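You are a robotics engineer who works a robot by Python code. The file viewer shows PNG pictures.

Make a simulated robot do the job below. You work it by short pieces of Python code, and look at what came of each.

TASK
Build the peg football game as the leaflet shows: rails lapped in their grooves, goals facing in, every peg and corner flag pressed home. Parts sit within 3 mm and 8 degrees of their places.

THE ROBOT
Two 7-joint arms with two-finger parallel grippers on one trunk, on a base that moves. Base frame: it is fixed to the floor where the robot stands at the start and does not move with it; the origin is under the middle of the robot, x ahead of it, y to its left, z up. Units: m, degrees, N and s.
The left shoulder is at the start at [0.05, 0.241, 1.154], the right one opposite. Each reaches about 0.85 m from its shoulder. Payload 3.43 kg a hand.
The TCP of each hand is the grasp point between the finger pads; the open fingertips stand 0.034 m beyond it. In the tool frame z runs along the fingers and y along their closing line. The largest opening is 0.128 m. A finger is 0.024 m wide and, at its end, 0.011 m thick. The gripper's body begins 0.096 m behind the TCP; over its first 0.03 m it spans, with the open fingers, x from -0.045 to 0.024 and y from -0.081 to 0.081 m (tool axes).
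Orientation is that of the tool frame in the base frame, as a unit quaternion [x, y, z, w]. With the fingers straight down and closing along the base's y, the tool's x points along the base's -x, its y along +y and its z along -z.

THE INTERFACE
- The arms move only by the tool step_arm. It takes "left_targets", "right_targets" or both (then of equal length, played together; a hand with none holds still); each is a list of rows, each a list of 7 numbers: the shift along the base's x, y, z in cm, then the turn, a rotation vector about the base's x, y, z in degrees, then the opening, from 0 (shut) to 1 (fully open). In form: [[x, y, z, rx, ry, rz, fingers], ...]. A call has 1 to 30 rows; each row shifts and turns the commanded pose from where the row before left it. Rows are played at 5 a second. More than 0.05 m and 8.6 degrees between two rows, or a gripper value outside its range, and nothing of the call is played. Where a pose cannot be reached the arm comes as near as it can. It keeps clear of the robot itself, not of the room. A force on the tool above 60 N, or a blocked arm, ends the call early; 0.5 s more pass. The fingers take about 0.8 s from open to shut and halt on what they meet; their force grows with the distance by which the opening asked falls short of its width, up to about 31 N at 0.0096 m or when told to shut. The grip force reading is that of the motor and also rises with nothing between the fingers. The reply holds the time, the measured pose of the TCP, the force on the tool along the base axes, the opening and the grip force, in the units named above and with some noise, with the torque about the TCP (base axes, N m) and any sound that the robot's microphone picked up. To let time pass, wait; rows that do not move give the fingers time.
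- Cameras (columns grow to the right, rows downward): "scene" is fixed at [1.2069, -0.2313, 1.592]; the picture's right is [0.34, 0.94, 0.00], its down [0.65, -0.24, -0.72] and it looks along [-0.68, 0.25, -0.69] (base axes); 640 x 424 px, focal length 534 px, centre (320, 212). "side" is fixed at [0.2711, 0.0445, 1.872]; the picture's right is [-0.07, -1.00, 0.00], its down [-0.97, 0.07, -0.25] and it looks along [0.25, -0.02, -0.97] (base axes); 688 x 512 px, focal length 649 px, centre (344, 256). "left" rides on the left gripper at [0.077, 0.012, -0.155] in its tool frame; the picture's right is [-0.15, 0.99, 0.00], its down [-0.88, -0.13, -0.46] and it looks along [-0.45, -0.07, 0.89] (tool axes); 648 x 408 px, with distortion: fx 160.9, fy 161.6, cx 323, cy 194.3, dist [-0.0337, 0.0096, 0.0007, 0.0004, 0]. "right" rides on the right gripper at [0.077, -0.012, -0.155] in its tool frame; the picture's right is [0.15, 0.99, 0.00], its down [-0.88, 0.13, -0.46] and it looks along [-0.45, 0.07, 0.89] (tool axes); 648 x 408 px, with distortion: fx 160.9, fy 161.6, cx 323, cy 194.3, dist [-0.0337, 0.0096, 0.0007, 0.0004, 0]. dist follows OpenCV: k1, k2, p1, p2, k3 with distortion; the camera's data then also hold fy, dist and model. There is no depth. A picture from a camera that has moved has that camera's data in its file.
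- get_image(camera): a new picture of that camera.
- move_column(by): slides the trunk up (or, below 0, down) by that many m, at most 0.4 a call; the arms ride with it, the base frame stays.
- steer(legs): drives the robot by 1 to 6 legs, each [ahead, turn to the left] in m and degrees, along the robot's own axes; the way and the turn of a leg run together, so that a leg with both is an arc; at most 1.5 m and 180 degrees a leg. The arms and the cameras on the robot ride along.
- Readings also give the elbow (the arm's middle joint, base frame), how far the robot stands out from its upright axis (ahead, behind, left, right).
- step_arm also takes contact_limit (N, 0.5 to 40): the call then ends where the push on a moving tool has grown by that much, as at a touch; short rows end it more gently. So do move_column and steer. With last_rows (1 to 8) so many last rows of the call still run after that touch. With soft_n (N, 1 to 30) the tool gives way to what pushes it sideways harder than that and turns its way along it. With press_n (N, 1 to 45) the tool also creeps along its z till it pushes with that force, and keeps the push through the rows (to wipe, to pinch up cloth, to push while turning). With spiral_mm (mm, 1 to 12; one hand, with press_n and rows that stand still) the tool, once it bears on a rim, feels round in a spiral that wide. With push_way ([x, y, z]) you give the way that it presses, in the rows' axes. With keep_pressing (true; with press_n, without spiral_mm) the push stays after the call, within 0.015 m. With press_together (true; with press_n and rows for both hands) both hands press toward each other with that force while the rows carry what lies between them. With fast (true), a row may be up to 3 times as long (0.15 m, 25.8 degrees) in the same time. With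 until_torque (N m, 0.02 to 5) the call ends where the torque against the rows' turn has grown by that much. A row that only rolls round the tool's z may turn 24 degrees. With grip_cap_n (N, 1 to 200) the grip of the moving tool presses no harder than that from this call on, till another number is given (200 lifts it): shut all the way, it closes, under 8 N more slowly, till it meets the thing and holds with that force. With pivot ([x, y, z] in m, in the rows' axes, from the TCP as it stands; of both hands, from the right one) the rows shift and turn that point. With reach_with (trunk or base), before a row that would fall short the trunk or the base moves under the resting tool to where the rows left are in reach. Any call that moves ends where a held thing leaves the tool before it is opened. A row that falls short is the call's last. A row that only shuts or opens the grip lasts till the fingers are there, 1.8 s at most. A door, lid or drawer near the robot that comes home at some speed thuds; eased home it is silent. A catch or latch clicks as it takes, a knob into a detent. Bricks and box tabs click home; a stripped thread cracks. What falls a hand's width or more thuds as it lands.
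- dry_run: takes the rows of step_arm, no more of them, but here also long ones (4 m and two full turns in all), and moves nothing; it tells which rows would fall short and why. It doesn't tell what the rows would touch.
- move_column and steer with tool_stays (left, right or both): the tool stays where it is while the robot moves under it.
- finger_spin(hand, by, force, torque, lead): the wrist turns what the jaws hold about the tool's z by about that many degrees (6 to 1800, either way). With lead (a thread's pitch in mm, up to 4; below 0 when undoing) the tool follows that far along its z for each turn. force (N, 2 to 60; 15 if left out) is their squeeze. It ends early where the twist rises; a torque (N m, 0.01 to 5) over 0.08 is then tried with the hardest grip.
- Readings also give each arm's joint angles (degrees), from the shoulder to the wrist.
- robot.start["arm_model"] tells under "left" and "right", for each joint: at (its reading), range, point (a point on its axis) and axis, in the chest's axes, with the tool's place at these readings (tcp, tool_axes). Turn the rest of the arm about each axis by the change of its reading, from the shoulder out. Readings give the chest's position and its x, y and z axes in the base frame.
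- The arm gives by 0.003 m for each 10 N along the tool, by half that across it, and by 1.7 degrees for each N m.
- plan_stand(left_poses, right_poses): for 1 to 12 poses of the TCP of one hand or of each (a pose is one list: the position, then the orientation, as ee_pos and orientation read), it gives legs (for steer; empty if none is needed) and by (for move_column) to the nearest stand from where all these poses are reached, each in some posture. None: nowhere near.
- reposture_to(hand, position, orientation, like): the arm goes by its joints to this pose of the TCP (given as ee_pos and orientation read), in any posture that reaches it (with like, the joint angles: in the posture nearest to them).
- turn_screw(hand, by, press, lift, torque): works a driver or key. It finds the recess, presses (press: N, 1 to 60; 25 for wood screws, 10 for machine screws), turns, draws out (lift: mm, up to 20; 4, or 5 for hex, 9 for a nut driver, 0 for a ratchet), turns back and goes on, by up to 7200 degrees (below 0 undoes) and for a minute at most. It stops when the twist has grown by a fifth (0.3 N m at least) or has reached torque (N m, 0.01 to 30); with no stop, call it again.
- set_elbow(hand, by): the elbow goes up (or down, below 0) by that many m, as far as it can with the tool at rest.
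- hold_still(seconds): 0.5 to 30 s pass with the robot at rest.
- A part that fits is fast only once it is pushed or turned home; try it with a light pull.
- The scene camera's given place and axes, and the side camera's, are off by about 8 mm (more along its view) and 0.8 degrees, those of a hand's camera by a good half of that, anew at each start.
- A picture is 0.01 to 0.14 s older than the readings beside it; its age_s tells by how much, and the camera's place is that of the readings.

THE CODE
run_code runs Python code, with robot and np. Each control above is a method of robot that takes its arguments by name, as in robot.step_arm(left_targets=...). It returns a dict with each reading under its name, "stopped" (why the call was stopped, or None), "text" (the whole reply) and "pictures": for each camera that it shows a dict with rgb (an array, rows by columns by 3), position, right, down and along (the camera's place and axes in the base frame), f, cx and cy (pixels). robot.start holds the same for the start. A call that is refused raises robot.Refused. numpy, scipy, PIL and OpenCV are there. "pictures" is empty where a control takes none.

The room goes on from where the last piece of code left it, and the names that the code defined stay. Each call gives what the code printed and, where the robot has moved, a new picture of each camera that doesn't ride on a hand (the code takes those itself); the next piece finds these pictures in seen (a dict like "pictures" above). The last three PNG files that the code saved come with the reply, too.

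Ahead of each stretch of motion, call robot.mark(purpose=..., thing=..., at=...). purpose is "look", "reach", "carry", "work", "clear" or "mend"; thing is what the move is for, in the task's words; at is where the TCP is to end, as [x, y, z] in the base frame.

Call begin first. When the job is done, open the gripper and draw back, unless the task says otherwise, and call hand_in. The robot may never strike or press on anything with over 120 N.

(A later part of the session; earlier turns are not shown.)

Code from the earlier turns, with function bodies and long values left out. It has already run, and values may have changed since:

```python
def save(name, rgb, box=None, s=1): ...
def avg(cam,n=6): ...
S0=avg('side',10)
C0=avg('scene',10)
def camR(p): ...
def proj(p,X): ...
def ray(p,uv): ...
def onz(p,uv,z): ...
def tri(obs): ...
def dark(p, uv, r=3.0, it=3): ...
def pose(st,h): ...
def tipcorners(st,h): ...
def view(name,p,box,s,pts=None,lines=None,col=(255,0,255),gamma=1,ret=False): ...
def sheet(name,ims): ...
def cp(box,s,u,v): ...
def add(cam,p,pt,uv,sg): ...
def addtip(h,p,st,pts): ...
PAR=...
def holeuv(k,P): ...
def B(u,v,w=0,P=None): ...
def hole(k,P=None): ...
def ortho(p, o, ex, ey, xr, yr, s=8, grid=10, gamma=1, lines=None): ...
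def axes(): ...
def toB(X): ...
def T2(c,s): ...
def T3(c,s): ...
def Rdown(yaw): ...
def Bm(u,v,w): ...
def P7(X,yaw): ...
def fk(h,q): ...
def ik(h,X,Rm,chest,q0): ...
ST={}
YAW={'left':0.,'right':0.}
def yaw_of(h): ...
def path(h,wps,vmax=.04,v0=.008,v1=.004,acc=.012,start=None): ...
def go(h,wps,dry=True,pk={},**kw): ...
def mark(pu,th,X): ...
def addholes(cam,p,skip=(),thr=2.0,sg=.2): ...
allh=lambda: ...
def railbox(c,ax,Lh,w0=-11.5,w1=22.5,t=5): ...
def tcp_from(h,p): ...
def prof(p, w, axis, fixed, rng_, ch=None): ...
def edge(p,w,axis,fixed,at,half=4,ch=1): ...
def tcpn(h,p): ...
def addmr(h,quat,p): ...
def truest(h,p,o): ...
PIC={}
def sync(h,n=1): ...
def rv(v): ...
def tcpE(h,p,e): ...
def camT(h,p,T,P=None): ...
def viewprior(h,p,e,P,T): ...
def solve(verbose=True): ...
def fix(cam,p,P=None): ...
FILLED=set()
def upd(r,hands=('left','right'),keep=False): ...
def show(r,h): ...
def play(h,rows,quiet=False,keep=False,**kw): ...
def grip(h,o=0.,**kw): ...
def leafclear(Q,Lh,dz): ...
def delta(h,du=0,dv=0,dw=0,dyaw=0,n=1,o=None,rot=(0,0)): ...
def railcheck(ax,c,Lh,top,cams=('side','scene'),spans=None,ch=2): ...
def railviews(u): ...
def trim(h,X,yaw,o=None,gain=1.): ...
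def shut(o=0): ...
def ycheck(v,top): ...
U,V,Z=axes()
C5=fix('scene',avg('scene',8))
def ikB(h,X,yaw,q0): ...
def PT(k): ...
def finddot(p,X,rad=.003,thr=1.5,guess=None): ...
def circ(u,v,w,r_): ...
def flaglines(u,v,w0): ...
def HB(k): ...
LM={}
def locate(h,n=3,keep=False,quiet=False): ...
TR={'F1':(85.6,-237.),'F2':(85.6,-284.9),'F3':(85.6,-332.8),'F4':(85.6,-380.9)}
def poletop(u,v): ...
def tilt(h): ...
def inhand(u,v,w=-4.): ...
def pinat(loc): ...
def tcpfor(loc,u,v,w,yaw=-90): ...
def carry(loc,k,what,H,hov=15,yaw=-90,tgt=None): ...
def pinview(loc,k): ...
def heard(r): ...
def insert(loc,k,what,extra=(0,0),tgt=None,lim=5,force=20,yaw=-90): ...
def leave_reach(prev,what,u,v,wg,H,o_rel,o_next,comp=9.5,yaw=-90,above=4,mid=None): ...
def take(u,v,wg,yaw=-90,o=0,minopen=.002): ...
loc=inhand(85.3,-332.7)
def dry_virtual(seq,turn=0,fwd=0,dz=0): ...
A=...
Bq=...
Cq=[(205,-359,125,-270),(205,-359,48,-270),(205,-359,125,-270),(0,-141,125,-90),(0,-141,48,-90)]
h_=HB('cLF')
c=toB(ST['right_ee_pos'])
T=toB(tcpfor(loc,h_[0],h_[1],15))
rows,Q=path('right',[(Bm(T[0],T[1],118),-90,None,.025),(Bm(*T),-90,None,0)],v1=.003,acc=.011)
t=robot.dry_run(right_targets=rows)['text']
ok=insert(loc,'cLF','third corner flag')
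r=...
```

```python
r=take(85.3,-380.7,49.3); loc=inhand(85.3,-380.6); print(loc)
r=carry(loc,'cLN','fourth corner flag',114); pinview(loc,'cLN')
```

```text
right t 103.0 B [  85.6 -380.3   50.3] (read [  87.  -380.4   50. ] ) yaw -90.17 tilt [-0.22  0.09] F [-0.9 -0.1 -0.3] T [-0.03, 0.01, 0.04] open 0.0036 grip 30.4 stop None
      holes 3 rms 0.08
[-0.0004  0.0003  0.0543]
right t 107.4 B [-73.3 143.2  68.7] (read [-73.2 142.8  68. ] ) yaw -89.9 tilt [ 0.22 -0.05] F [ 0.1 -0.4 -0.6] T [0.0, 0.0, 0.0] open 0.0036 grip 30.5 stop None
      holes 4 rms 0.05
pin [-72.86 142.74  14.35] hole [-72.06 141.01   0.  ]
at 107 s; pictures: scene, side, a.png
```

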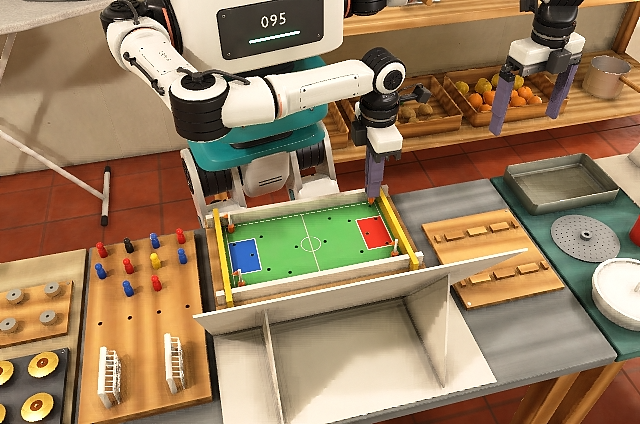

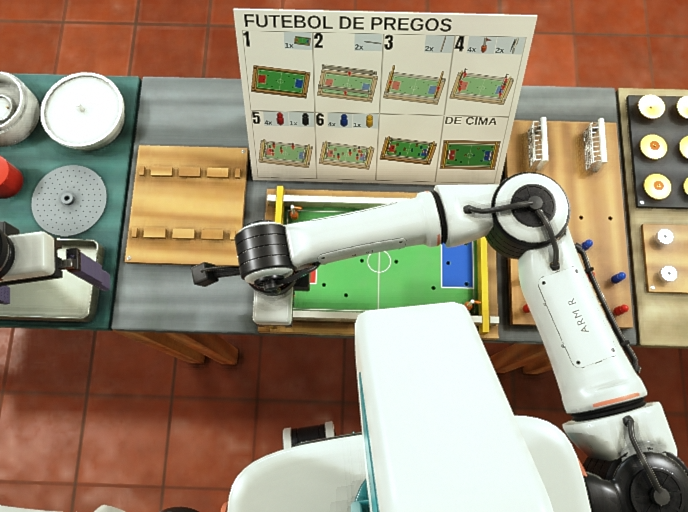

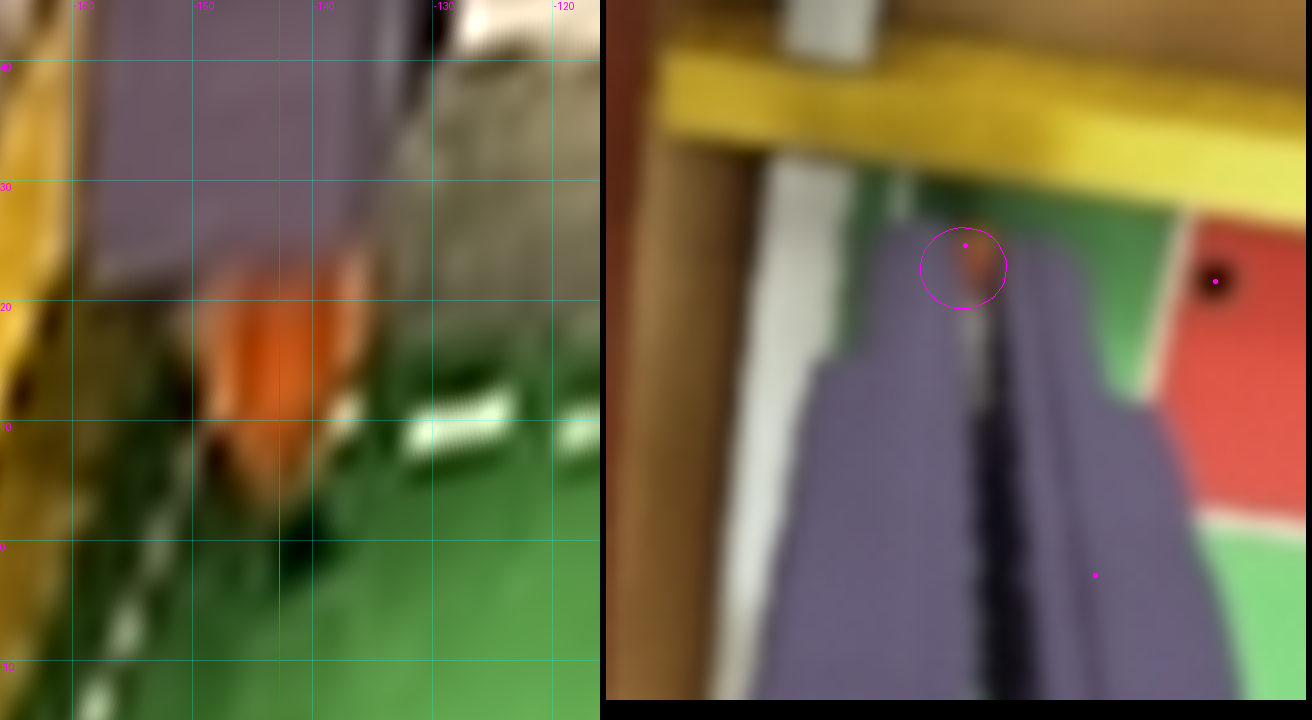

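```python
ok=insert(loc,'cLN','fourth corner flag',extra=(0,-.1)); print(ok)
if ok:
    FILLED.add('cLN'); LM['tF4']=(85.4,-380.8,-4.)
    r=leave_reach('fourth corner flag','first goal',205,-265,46,112,.0098,.100,comp=8.5,above=8,mid=[(Bm(60,-240,114),-90,.100,.08)])
    f=fix('right',PIC['right'])
    def goallines(u,v,w0,sgn=1): return [circ(u+s_*34.2,v,w0,4.5) for s_ in(-1,1)]+[np.array([Bm(u+a,v+b,w0+46.5) for a,b in((-39,-4.5),(39,-4.5),(39,4.5),(-39,4.5),(-39,-4.5))])]
    view('a.png',f,(250,130,400,240),10,np.array(list(tipcorners(ST,'right').values())),goallines(205,-265,-4))
```

```text
right t 109.1 B [-72.2 141.4  58.9] (read [-71.1 141.3  58.6] ) yaw -89.91 tilt [ 0.1  -0.03] F [-1.1  1.  -3. ] T [0.07, 0.06, -0.03] open 0.0036 grip 30.8 stop stopped in row 6 (right hand): the force on the tool changed by as much as was asked; the commanded pose now lies on the row's line, as far along as the tool got
   > stopped in row 6 (right hand): the force on the tool changed by as much as was asked; the commanded pose now lies on the row's line, as far along as the tool got
      holes 4 rms 0.06
pin [-71.88 140.95   4.59] []
right t 110.1 B [-72.6 141.6  54.6] (read [-72.  140.9  54.9] ) yaw -89.91 tilt [0.11 0.15] F [-1.3 -1.5 18.4] T [-0.11, 0.1, 0.04] open 0.0036 grip 30.7 stop None
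   > heard: snap
      holes 4 rms 0.06
pin [-72.28 141.39   0.31] hole [-72.06 141.01   0.  ]
True
right t 111.8 B [-72.2 141.7  54.5] (read [-71.6 141.   55.2] ) yaw -89.92 tilt [-0.14 -0.25] F [-0.2 -0.1  0.8] T [0.0, 0.01, 0.0] open 0.0089 grip 0.1 stop None
      holes 4 rms 0.06
right t 116.2 B [ 204.9 -265.7   52.6] (read [ 205.9 -266.5   52.3] ) yaw -89.88 tilt [0.13 0.13] F [-0.4 -0.6 -0.1] T [0.0, 0.0, -0.03] open 0.0993 grip 0.0 stop None
      holes 4 rms 0.11
at 116 s; pictures: scene, side, a.png
```

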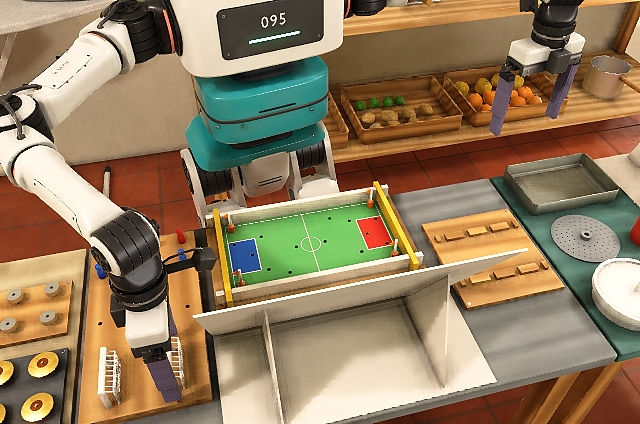

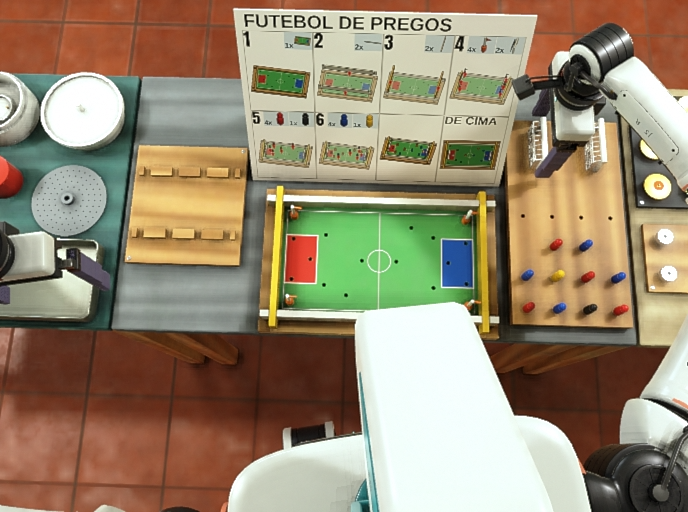

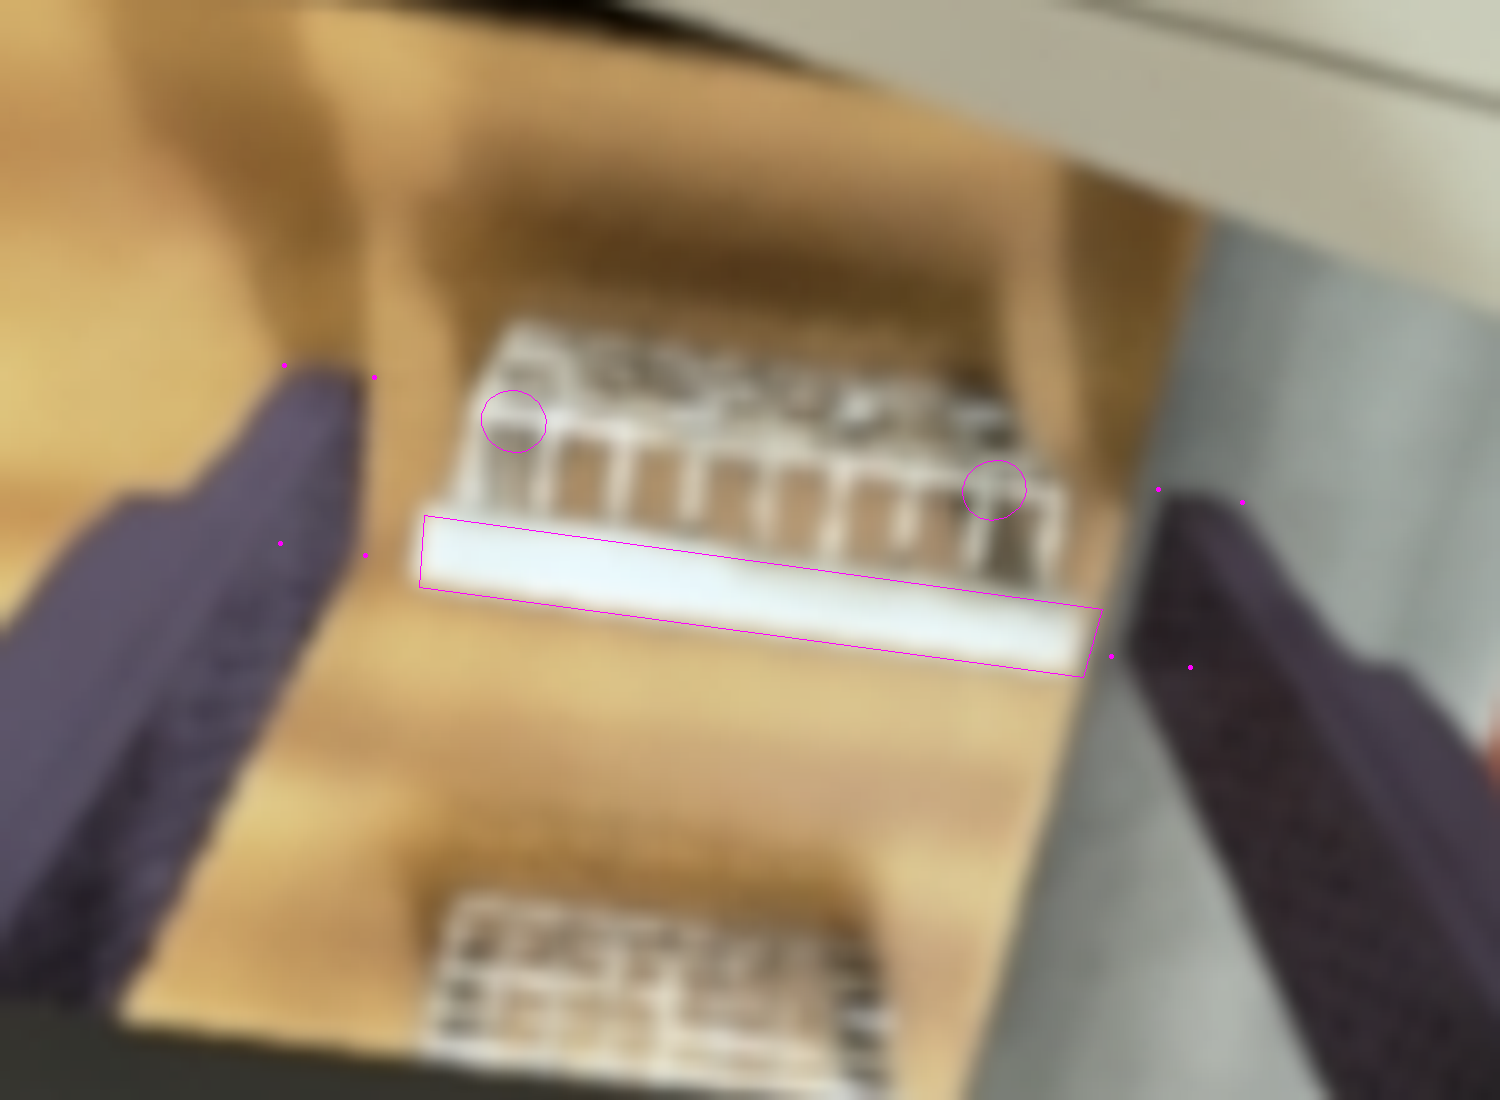

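```python
def barcheck(u,v,w,ps):
    for nm,p in ps.items():
        sd_=[[edge(p,w,'v',(u+a,u+b),v+s_,half=3,ch=2) for s_ in(-4.5,4.5)] for a,b in((-32,-16),(-8,8),(16,32))]
        en=[edge(p,w,'u',(v-1.5,v+1.5),u+a,ch=2) for a in(-39,39)]
        print(nm,'ends',en,round(np.mean(en),2),'sides',sd_,np.mean(sd_,1).round(2))
barcheck(205,-265,42,{'hand':f,'side':fix('side',S0),'scene':fix('scene',C0)})
barcheck(205,-359.5,42,{'side':fix('side',S0),'scene':fix('scene',C0)})
```

```text
hand ends [165.19, 242.98] 204.08 sides [[-269.29, -259.64], [-269.22, -260.57], [-269.21, -260.76]] [-264.47 -264.9  -264.98]
side ends [165.91, 243.35] 204.63 sides [[-270.03, -260.18], [-269.93, -261.22], [-270.3, -260.85]] [-265.1  -265.58 -265.58]
scene ends [165.22, 242.95] 204.08 sides [[-270.08, -260.63], [-270.21, -260.81], [-269.86, -261.03]] [-265.36 -265.51 -265.44]
side ends [165.84, 244.11] 204.98 sides [[-365.08, -354.99], [-365.09, -355.33], [-365.23, -355.19]] [-360.04 -360.21 -360.21]
scene ends [165.78, 243.23] 204.5 sides [[-364.46, -355.5], [-364.64, -355.5], [-364.78, -355.34]] [-359.98 -360.07 -360.06]
at 116 s; pictures: none, as the robot has not moved
```

```python
r=take(204.2,-265.2,46,minopen=.06)
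f=fix('right',PIC['right']); barcheck(204.2,-265.2,42,{'hand':f})
loc=inhand(204.2,-265.2); print(loc); gyaw=yaw_of('right')-np.degrees(PAR['byaw']); gt=np.degrees(tilt('right'))
view('a.png',f,(250,130,400,240),10,np.array(list(tipcorners(ST,'right').values())),goallines(204.2,-265.2,-4))
```

```text
right t 118.0 B [ 204.2 -264.5   46. ] (read [ 205.7 -263.9   45.6] ) yaw -89.84 tilt [ 0.17 -0.05] F [-0.1  0.3  0.1] T [0.0, 0.01, -0.02] open 0.0759 grip 30.3 stop None
      holes 4 rms 0.08
hand ends [165.95, 241.61] 203.78 sides [[-269.07, -259.62], [-269.21, -260.5], [-269.22, -260.43]] [-264.35 -264.86 -264.83]
[-0.0006  0.0003  0.05  ]
at 118 s; pictures: scene, side, a.png
```

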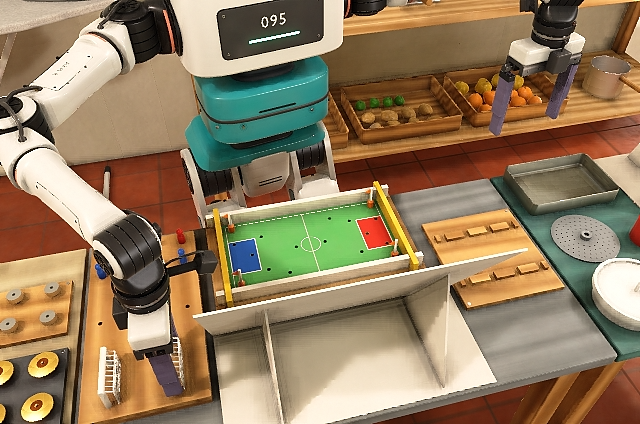

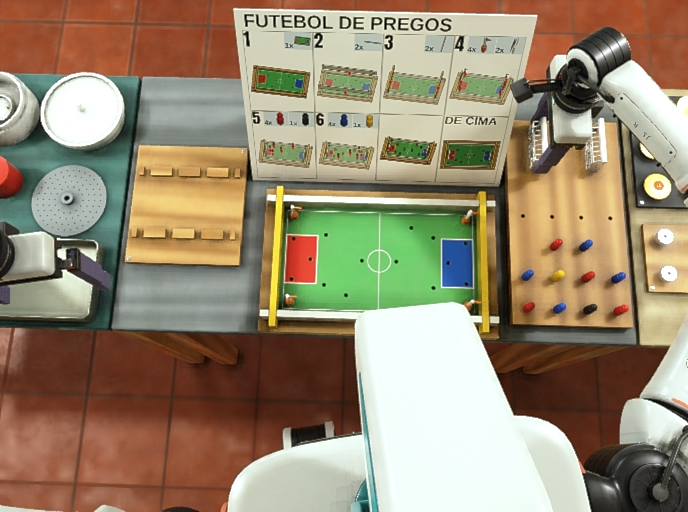

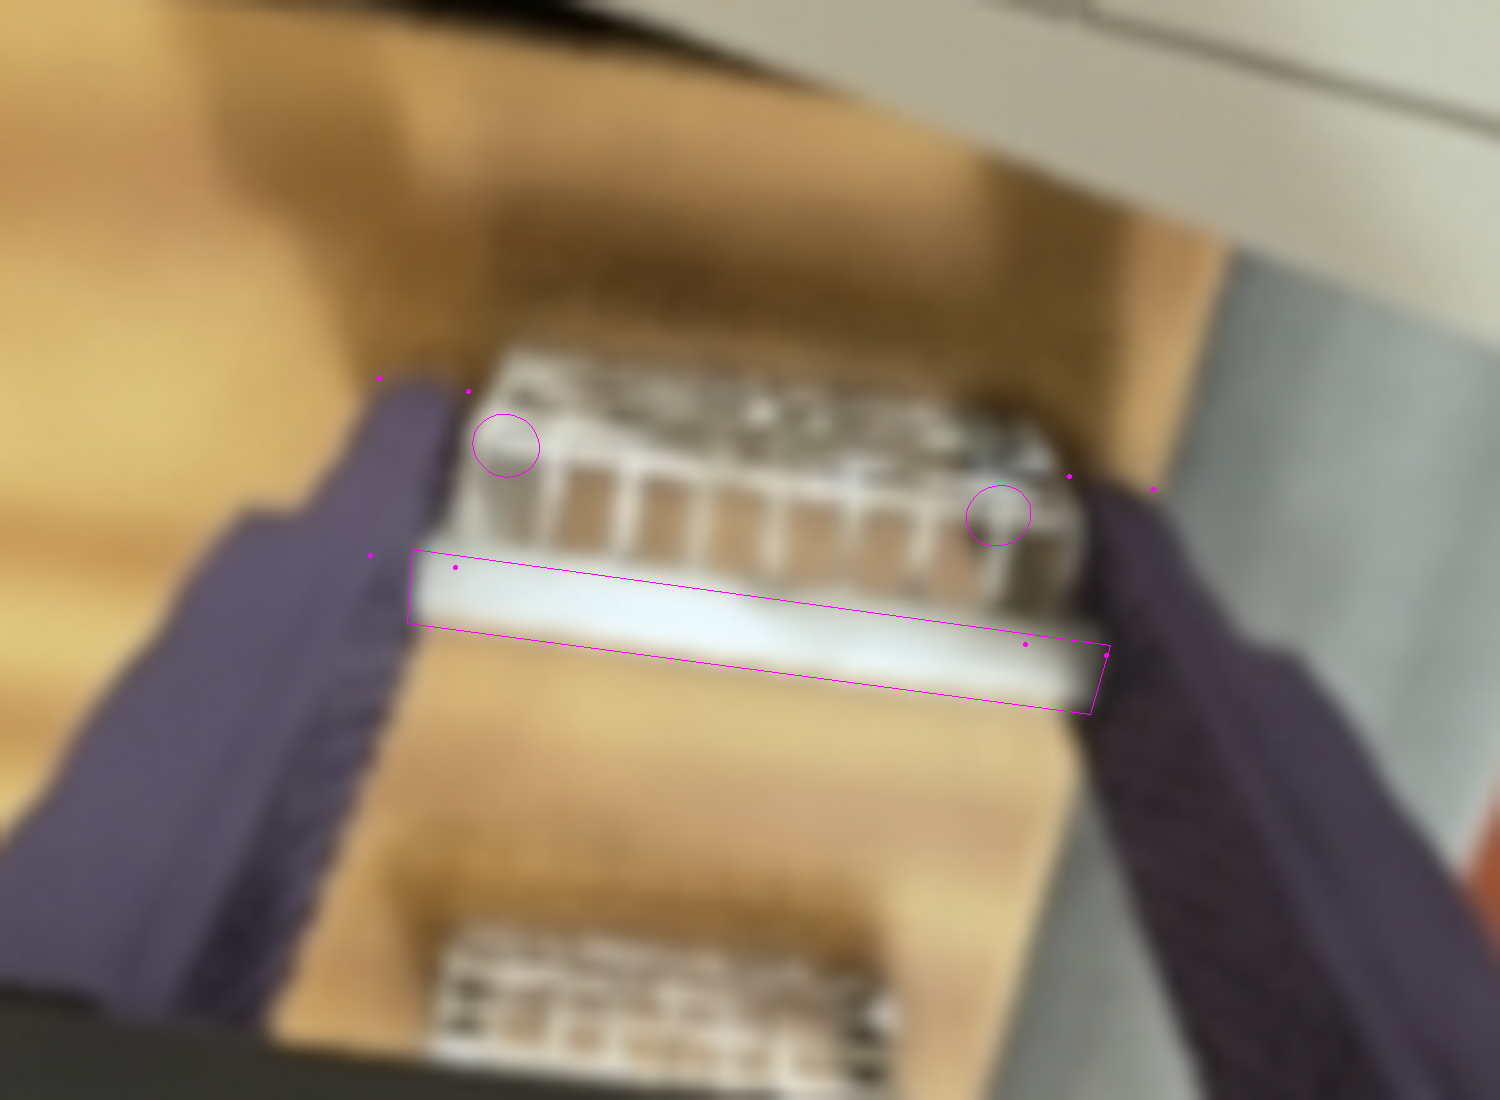

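```python
c=toB(ST['right_ee_pos']); gl=np.array([0,PAR['h']*1e3,0]); T=toB(tcpfor(loc,0,gl[1],15))
mark('carry','first goal',tcpfor(loc,0,gl[1],0))
wps=[(Bm(c[0],c[1],122),-90,None,.025),(Bm(50,-245,124),-90,None,.08),(Bm(T[0],T[1],122),-90,None,.022),(Bm(*T),-90,None,0)]
rows,Q=path('right',wps,v1=.003,acc=.011); print(np.array([toB(q[:3]) for q in Q]).round().tolist()); t=robot.dry_run(right_targets=rows)['text']; assert t.startswith('every'),t
r=play('right',rows,keep=True); p_=pinat(loc); print('pin',p_.round(2))
f=fix('right',PIC['right']); c_=fix('scene',avg('scene',5)); barcheck(p_[0],p_[1],p_[2]+46,{'hand':f,'scene':c_})
view('a.png',f,(250,130,400,240),10,allh(),goallines(*p_))
view('b.png',c_,(350,170,420,270),12,allh(),goallines(*p_))
```

```text
[[204.0, -265.0, 59.0], [204.0, -265.0, 82.0], [199.0, -264.0, 115.0], [163.0, -259.0, 123.0], [124.0, -254.0, 123.0], [88.0, -243.0, 123.0], [59.0, -218.0, 124.0], [43.0, -183.0, 124.0], [37.0, -144.0, 123.0], [32.0, -106.0, 123.0], [27.0, -68.0, 123.0], [22.0, -29.0, 123.0], [17.0, 9.0, 123.0], [12.0, 48.0, 122.0], [7.0, 86.0, 122.0], [2.0, 121.0, 122.0], [-0.0, 141.0, 106.0], [-0.0, 142.0, 85.0], [-0.0, 142.0, 72.0], [-0.0, 142.0, 65.0]]
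right t 122.4 B [  0.5 141.5  66.3] (read [  1.  142.   66.3] ) yaw -90.31 tilt [-0.08  0.1 ] F [ 0.1  0.  -0.8] T [0.01, 0.01, 0.03] open 0.0759 grip 31.0 stop None
      holes 3 rms 0.06
pin [  0.67 140.96  16.26]
hand ends [-37.65, 39.27] 0.81 sides [[137.56, 146.73], [137.28, 146.72], [137.15, 146.44]] [142.14 142.   141.8 ]
scene ends [-38.63, 42.19] 1.78 sides [[135.37, 143.67], [134.27, 144.17], [136.01, 145.44]] [139.52 139.22 140.72]
at 122 s; pictures: scene, side, a.png, b.png
```

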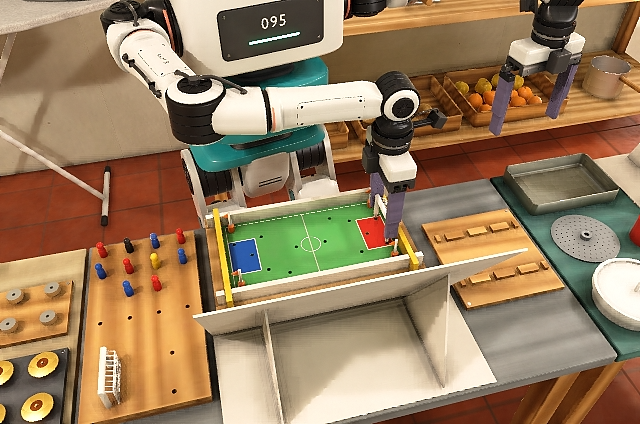

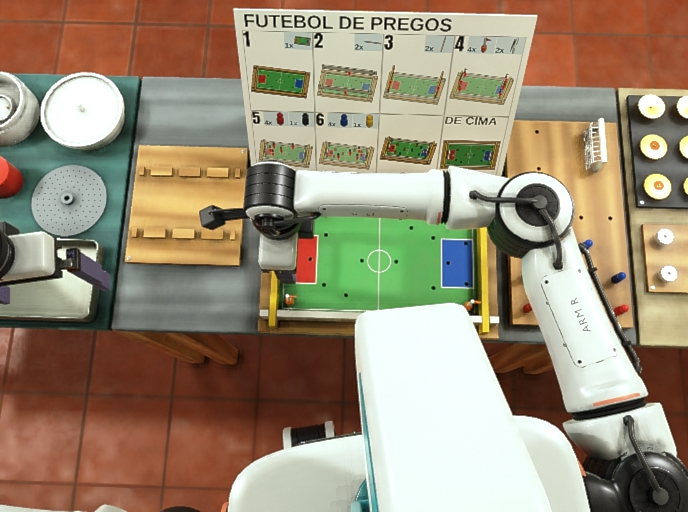

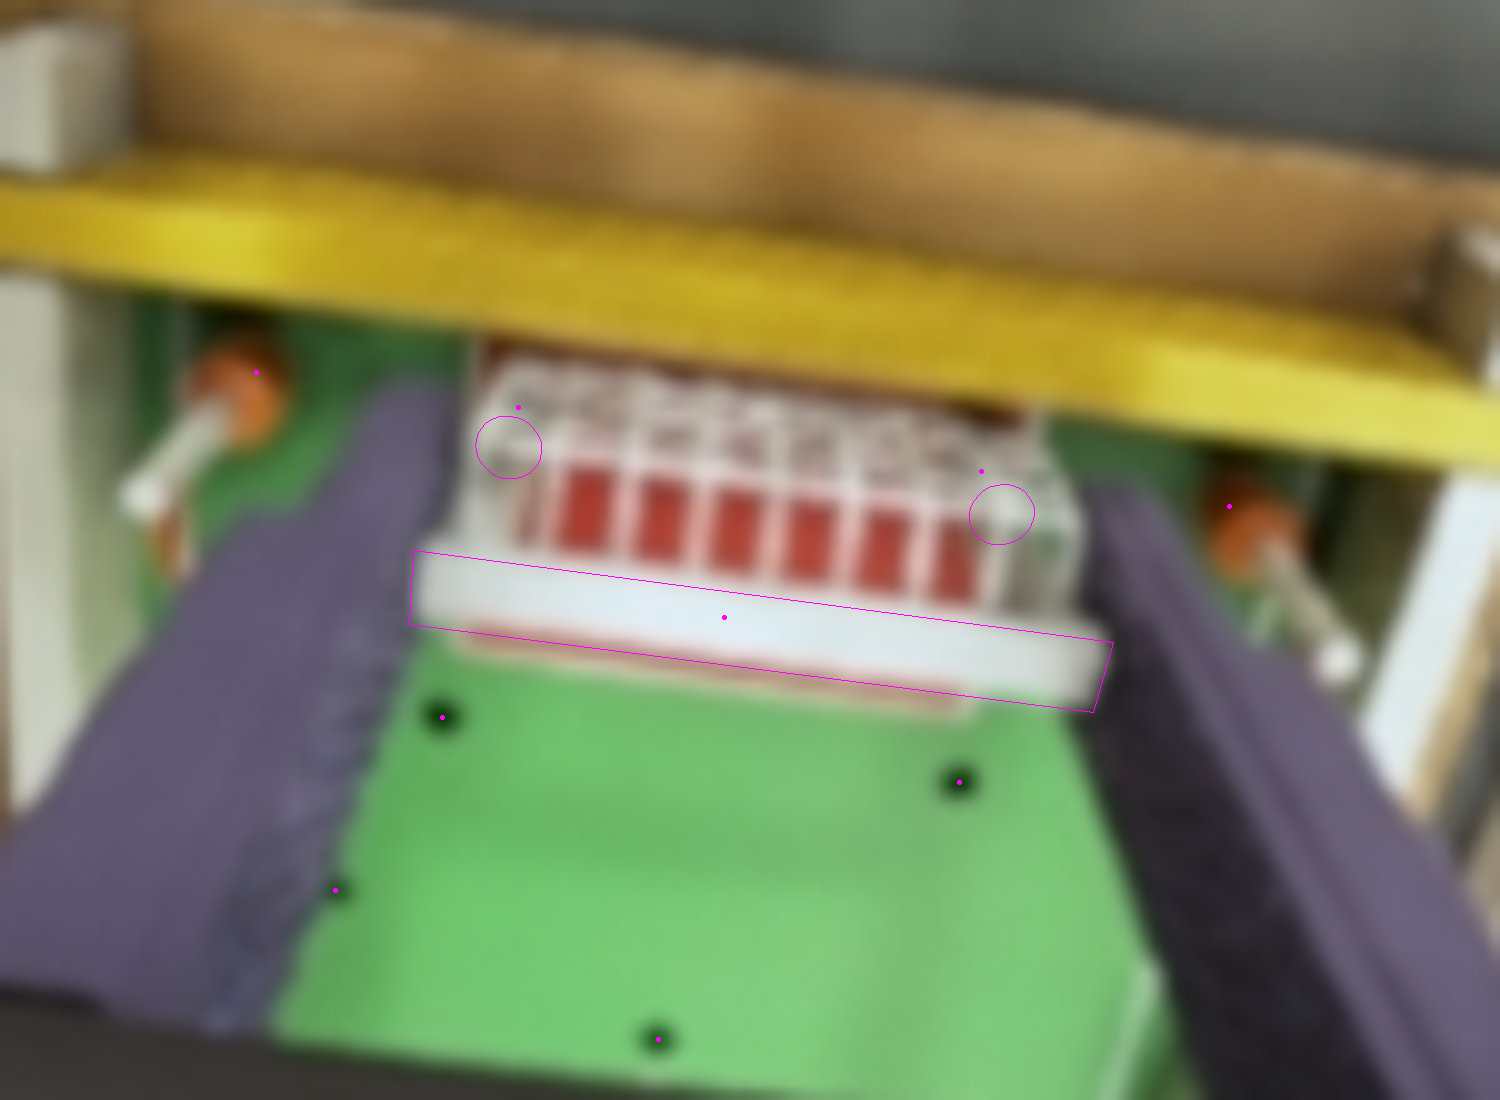

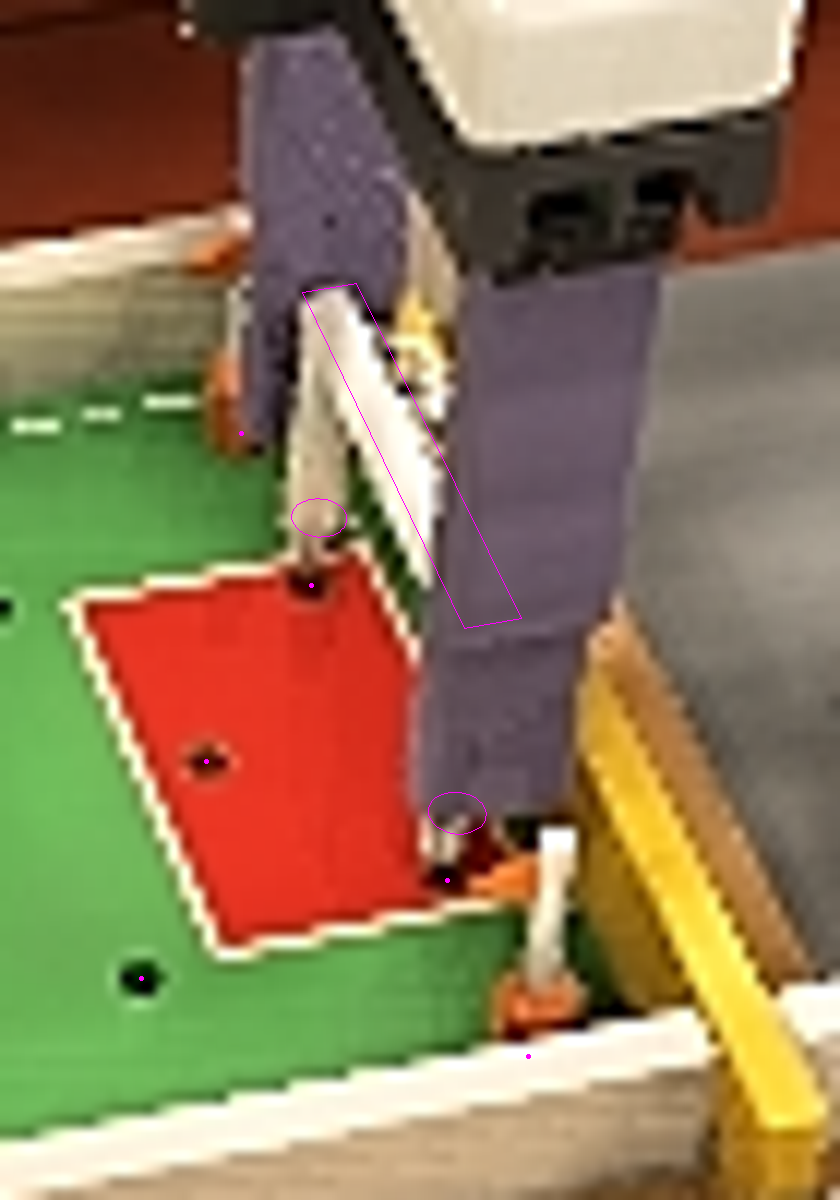

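```python
def insert(loc,k,what,extra=(0,0),tgt=None,lim=5,force=20,yaw=-90,dyaw=0,thr=6.5):
    h_=HB(k) if tgt is None else tgt; c=pinat(loc); mark('work',what,tcpfor(loc,h_[0],h_[1],0,yaw))
    r=play('right',delta('right',h_[0]-c[0]+extra[0],h_[1]-c[1]+extra[1],-2,dyaw)+delta('right',0,0,-(c[2]-2+2.5),n=5),contact_limit=lim,quiet=True)
    c=pinat(loc); print('pin',c.round(2),heard(r))
    if c[2]>thr: print('NOT IN'); return False
    r=play('right',delta('right',0,0,-1)+delta('right',n=3),press_n=force); c=pinat(loc); print('pin',c.round(2),'hole',h_.round(2))
    return c[2]<1.2
ok=insert(loc,None,'first goal',tgt=gl,dyaw=.4); print(ok)
p_=pinat(loc); c_=fix('scene',avg('scene',5)); view('b.png',c_,(350,170,420,270),12,allh(),goallines(0,141.1,0))
```

```text
right t 123.9 B [  0.3 141.2  58.4] (read [  1.  141.6  57. ] ) yaw -89.78 tilt [-0.19  0.08] F [0.4 0.4 1.4] T [-0.01, -0.02, -0.02] open 0.0759 grip 31.2 stop stopped in row 5 (right hand): the force on the tool changed by as much as was asked; the commanded pose now lies on the row's line, as far along as the tool got
   > stopped in row 5 (right hand): the force on the tool changed by as much as was asked; the commanded pose now lies on the row's line, as far along as the tool got
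      holes 3 rms 0.15
pin [  0.41 140.63   8.33] []
NOT IN
False
at 124 s; pictures: scene, side, b.png
```

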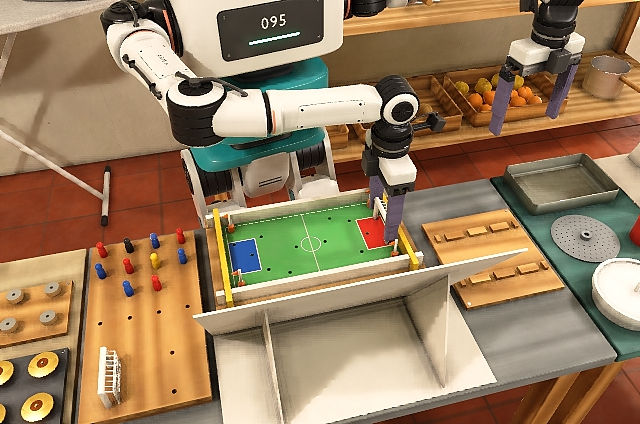

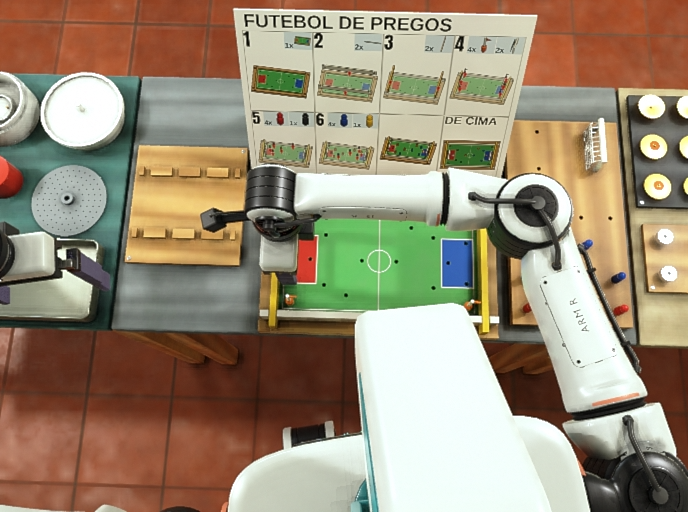

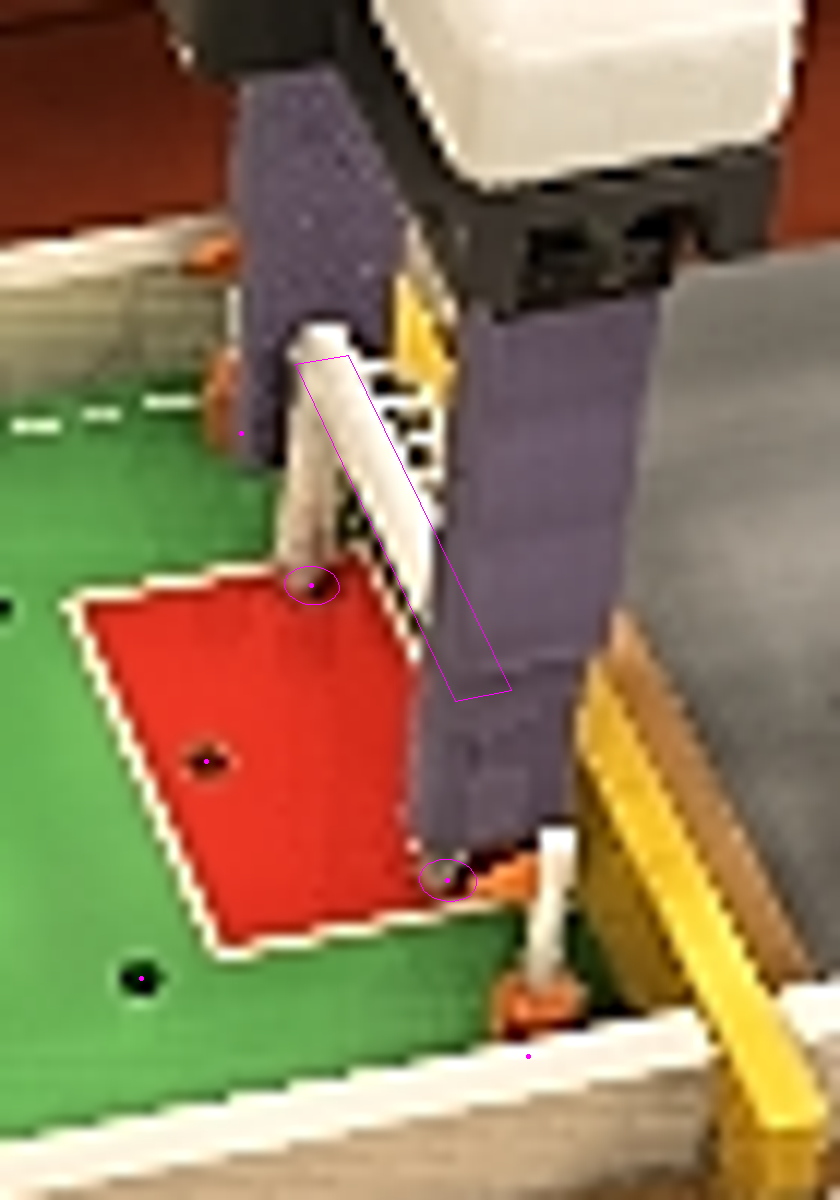

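```python
Gpic=PIC['right']; f=fix('right',Gpic); c_=fix('scene',avg('scene',10))
barcheck(p_[0],p_[1],p_[2]+46,{'hand':f})
sheet('a.png',[ortho(c_,Bm(s_*34.2,0,0),-V,Z,(-160,-122),(-12,58),s=14,lines=[[(-141.1,-12),(-141.1,58)]]) for s_ in(-1,1)]+[ortho(fix('scene',C5),Bm(-34.2,0,0),-V,Z,(-160,-122),(-12,58),s=14,lines=[[(-141.1,-12),(-141.1,58)]])])
view('b.png',f,(250,130,400,240),10,allh(),goallines(*p_))
s_=fix('side',avg('side',5))
for p in(s_,c_):
    print([None if q is None else toB(onz(p,q,Bm(0,0,-4)[2])[0]).round(2) for q in[finddot(p,Bm(204.2+a,-265.2,-4),thr=3) for a in(-34.2,34.2)]])
```

```text
hand ends [-37.8, 38.5] 0.35 sides [[136.38, 146.38], [136.39, 146.41], [136.69, 146.31]] [141.38 141.4  141.5 ]
[None, array([ 238.73, -267.3 ,   -4.  ])]
[array([ 170.64, -267.02,   -4.  ]), array([ 238.56, -267.3 ,   -4.  ])]
at 124 s; pictures: a.png, b.png
```

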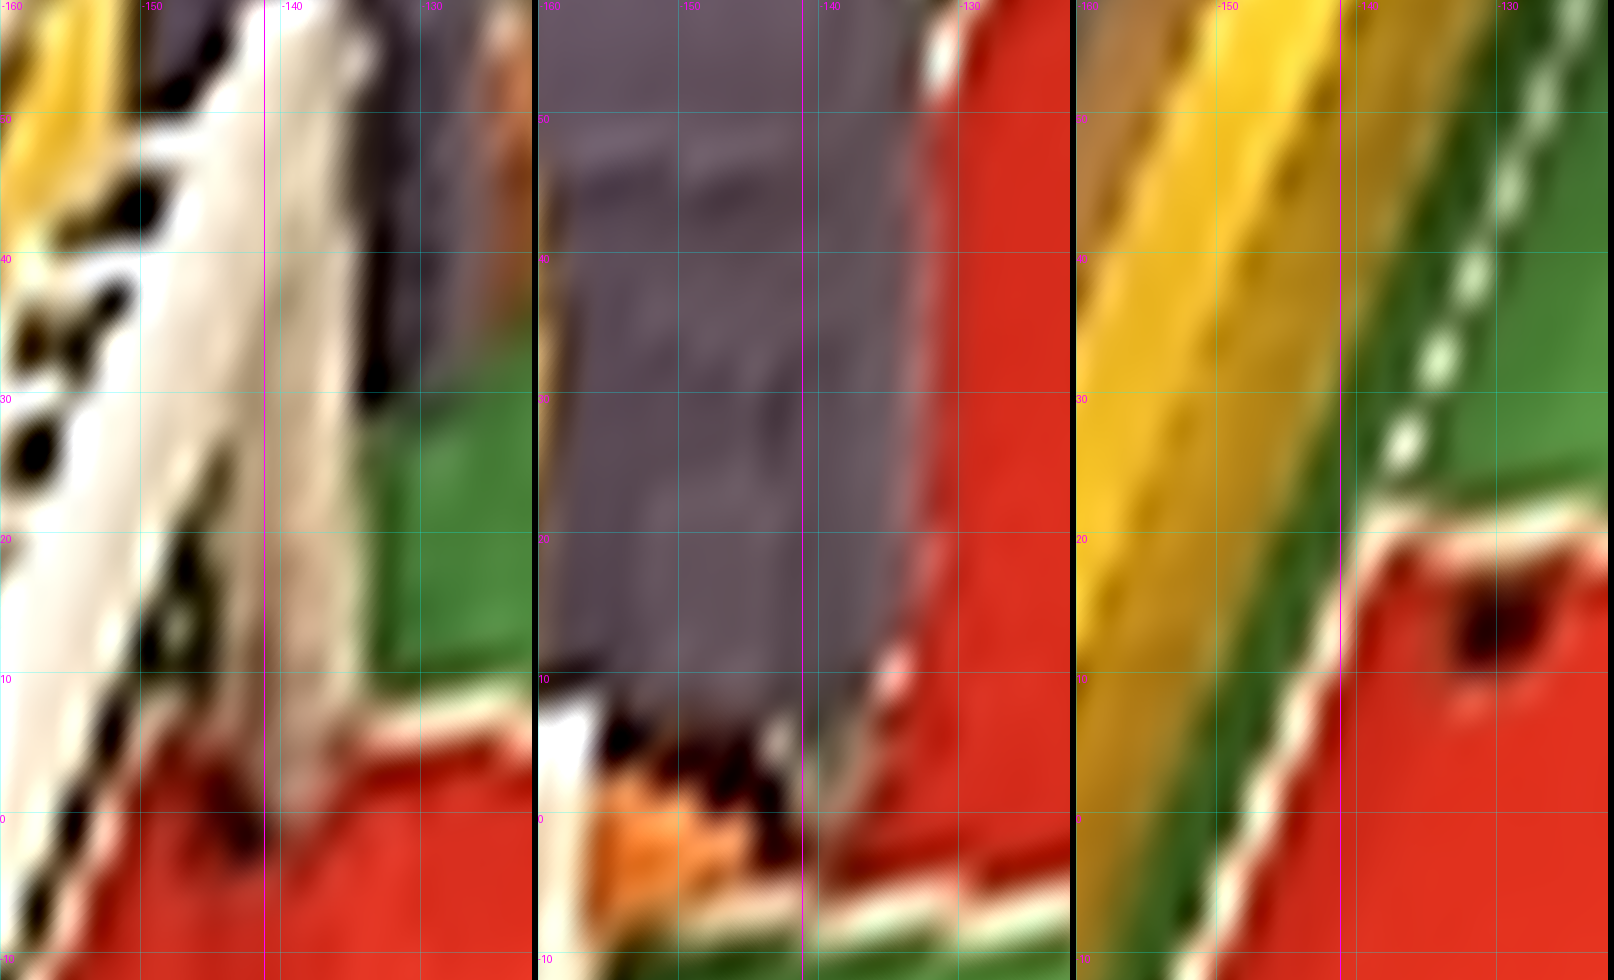

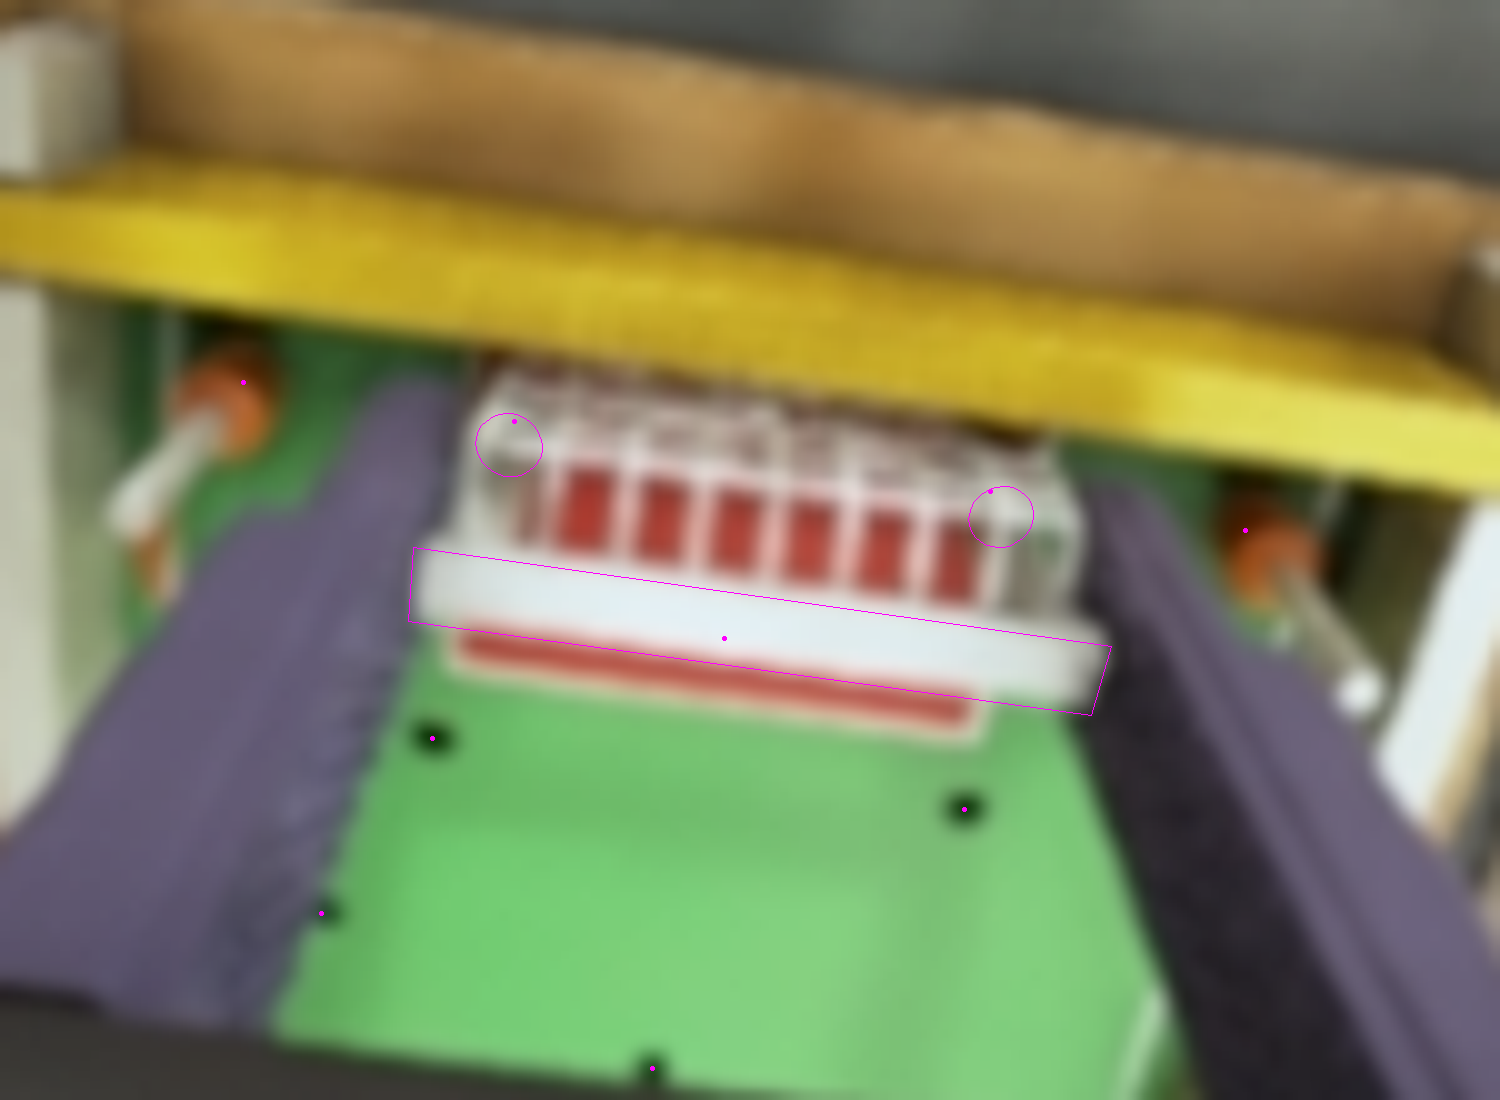

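```python
mark('mend','first goal',tcpfor(loc,0,gl[1],0))
loc=loc+np.array([-.0019,0,0])
r=play('right',delta('right',-.2,0,1.2,rot=(2.2,0))+delta('right'),quiet=False); p_=pinat(loc); print(p_)
c_=fix('scene',avg('scene',8))
sheet('a.png',[ortho(c_,Bm(s_*34.2,0,0),-V,Z,(-160,-122),(-12,58),s=14,lines=[[(-141.1,-12),(-141.1,58)]]) for s_ in(-1,1)])
```

```text
right t 124.5 B [  0.5 140.6  58.6] (read [  1.3 141.2  56.8] ) yaw -89.8 tilt [-0.18  2.23] F [ 0.2 -0.5 -0.3] T [-0.01, 0.02, -0.03] open 0.0759 grip 30.4 stop None
      holes 2 rms 0.09
[  0.5689 140.0777   8.4715]
at 124 s; pictures: scene, side, a.png
```

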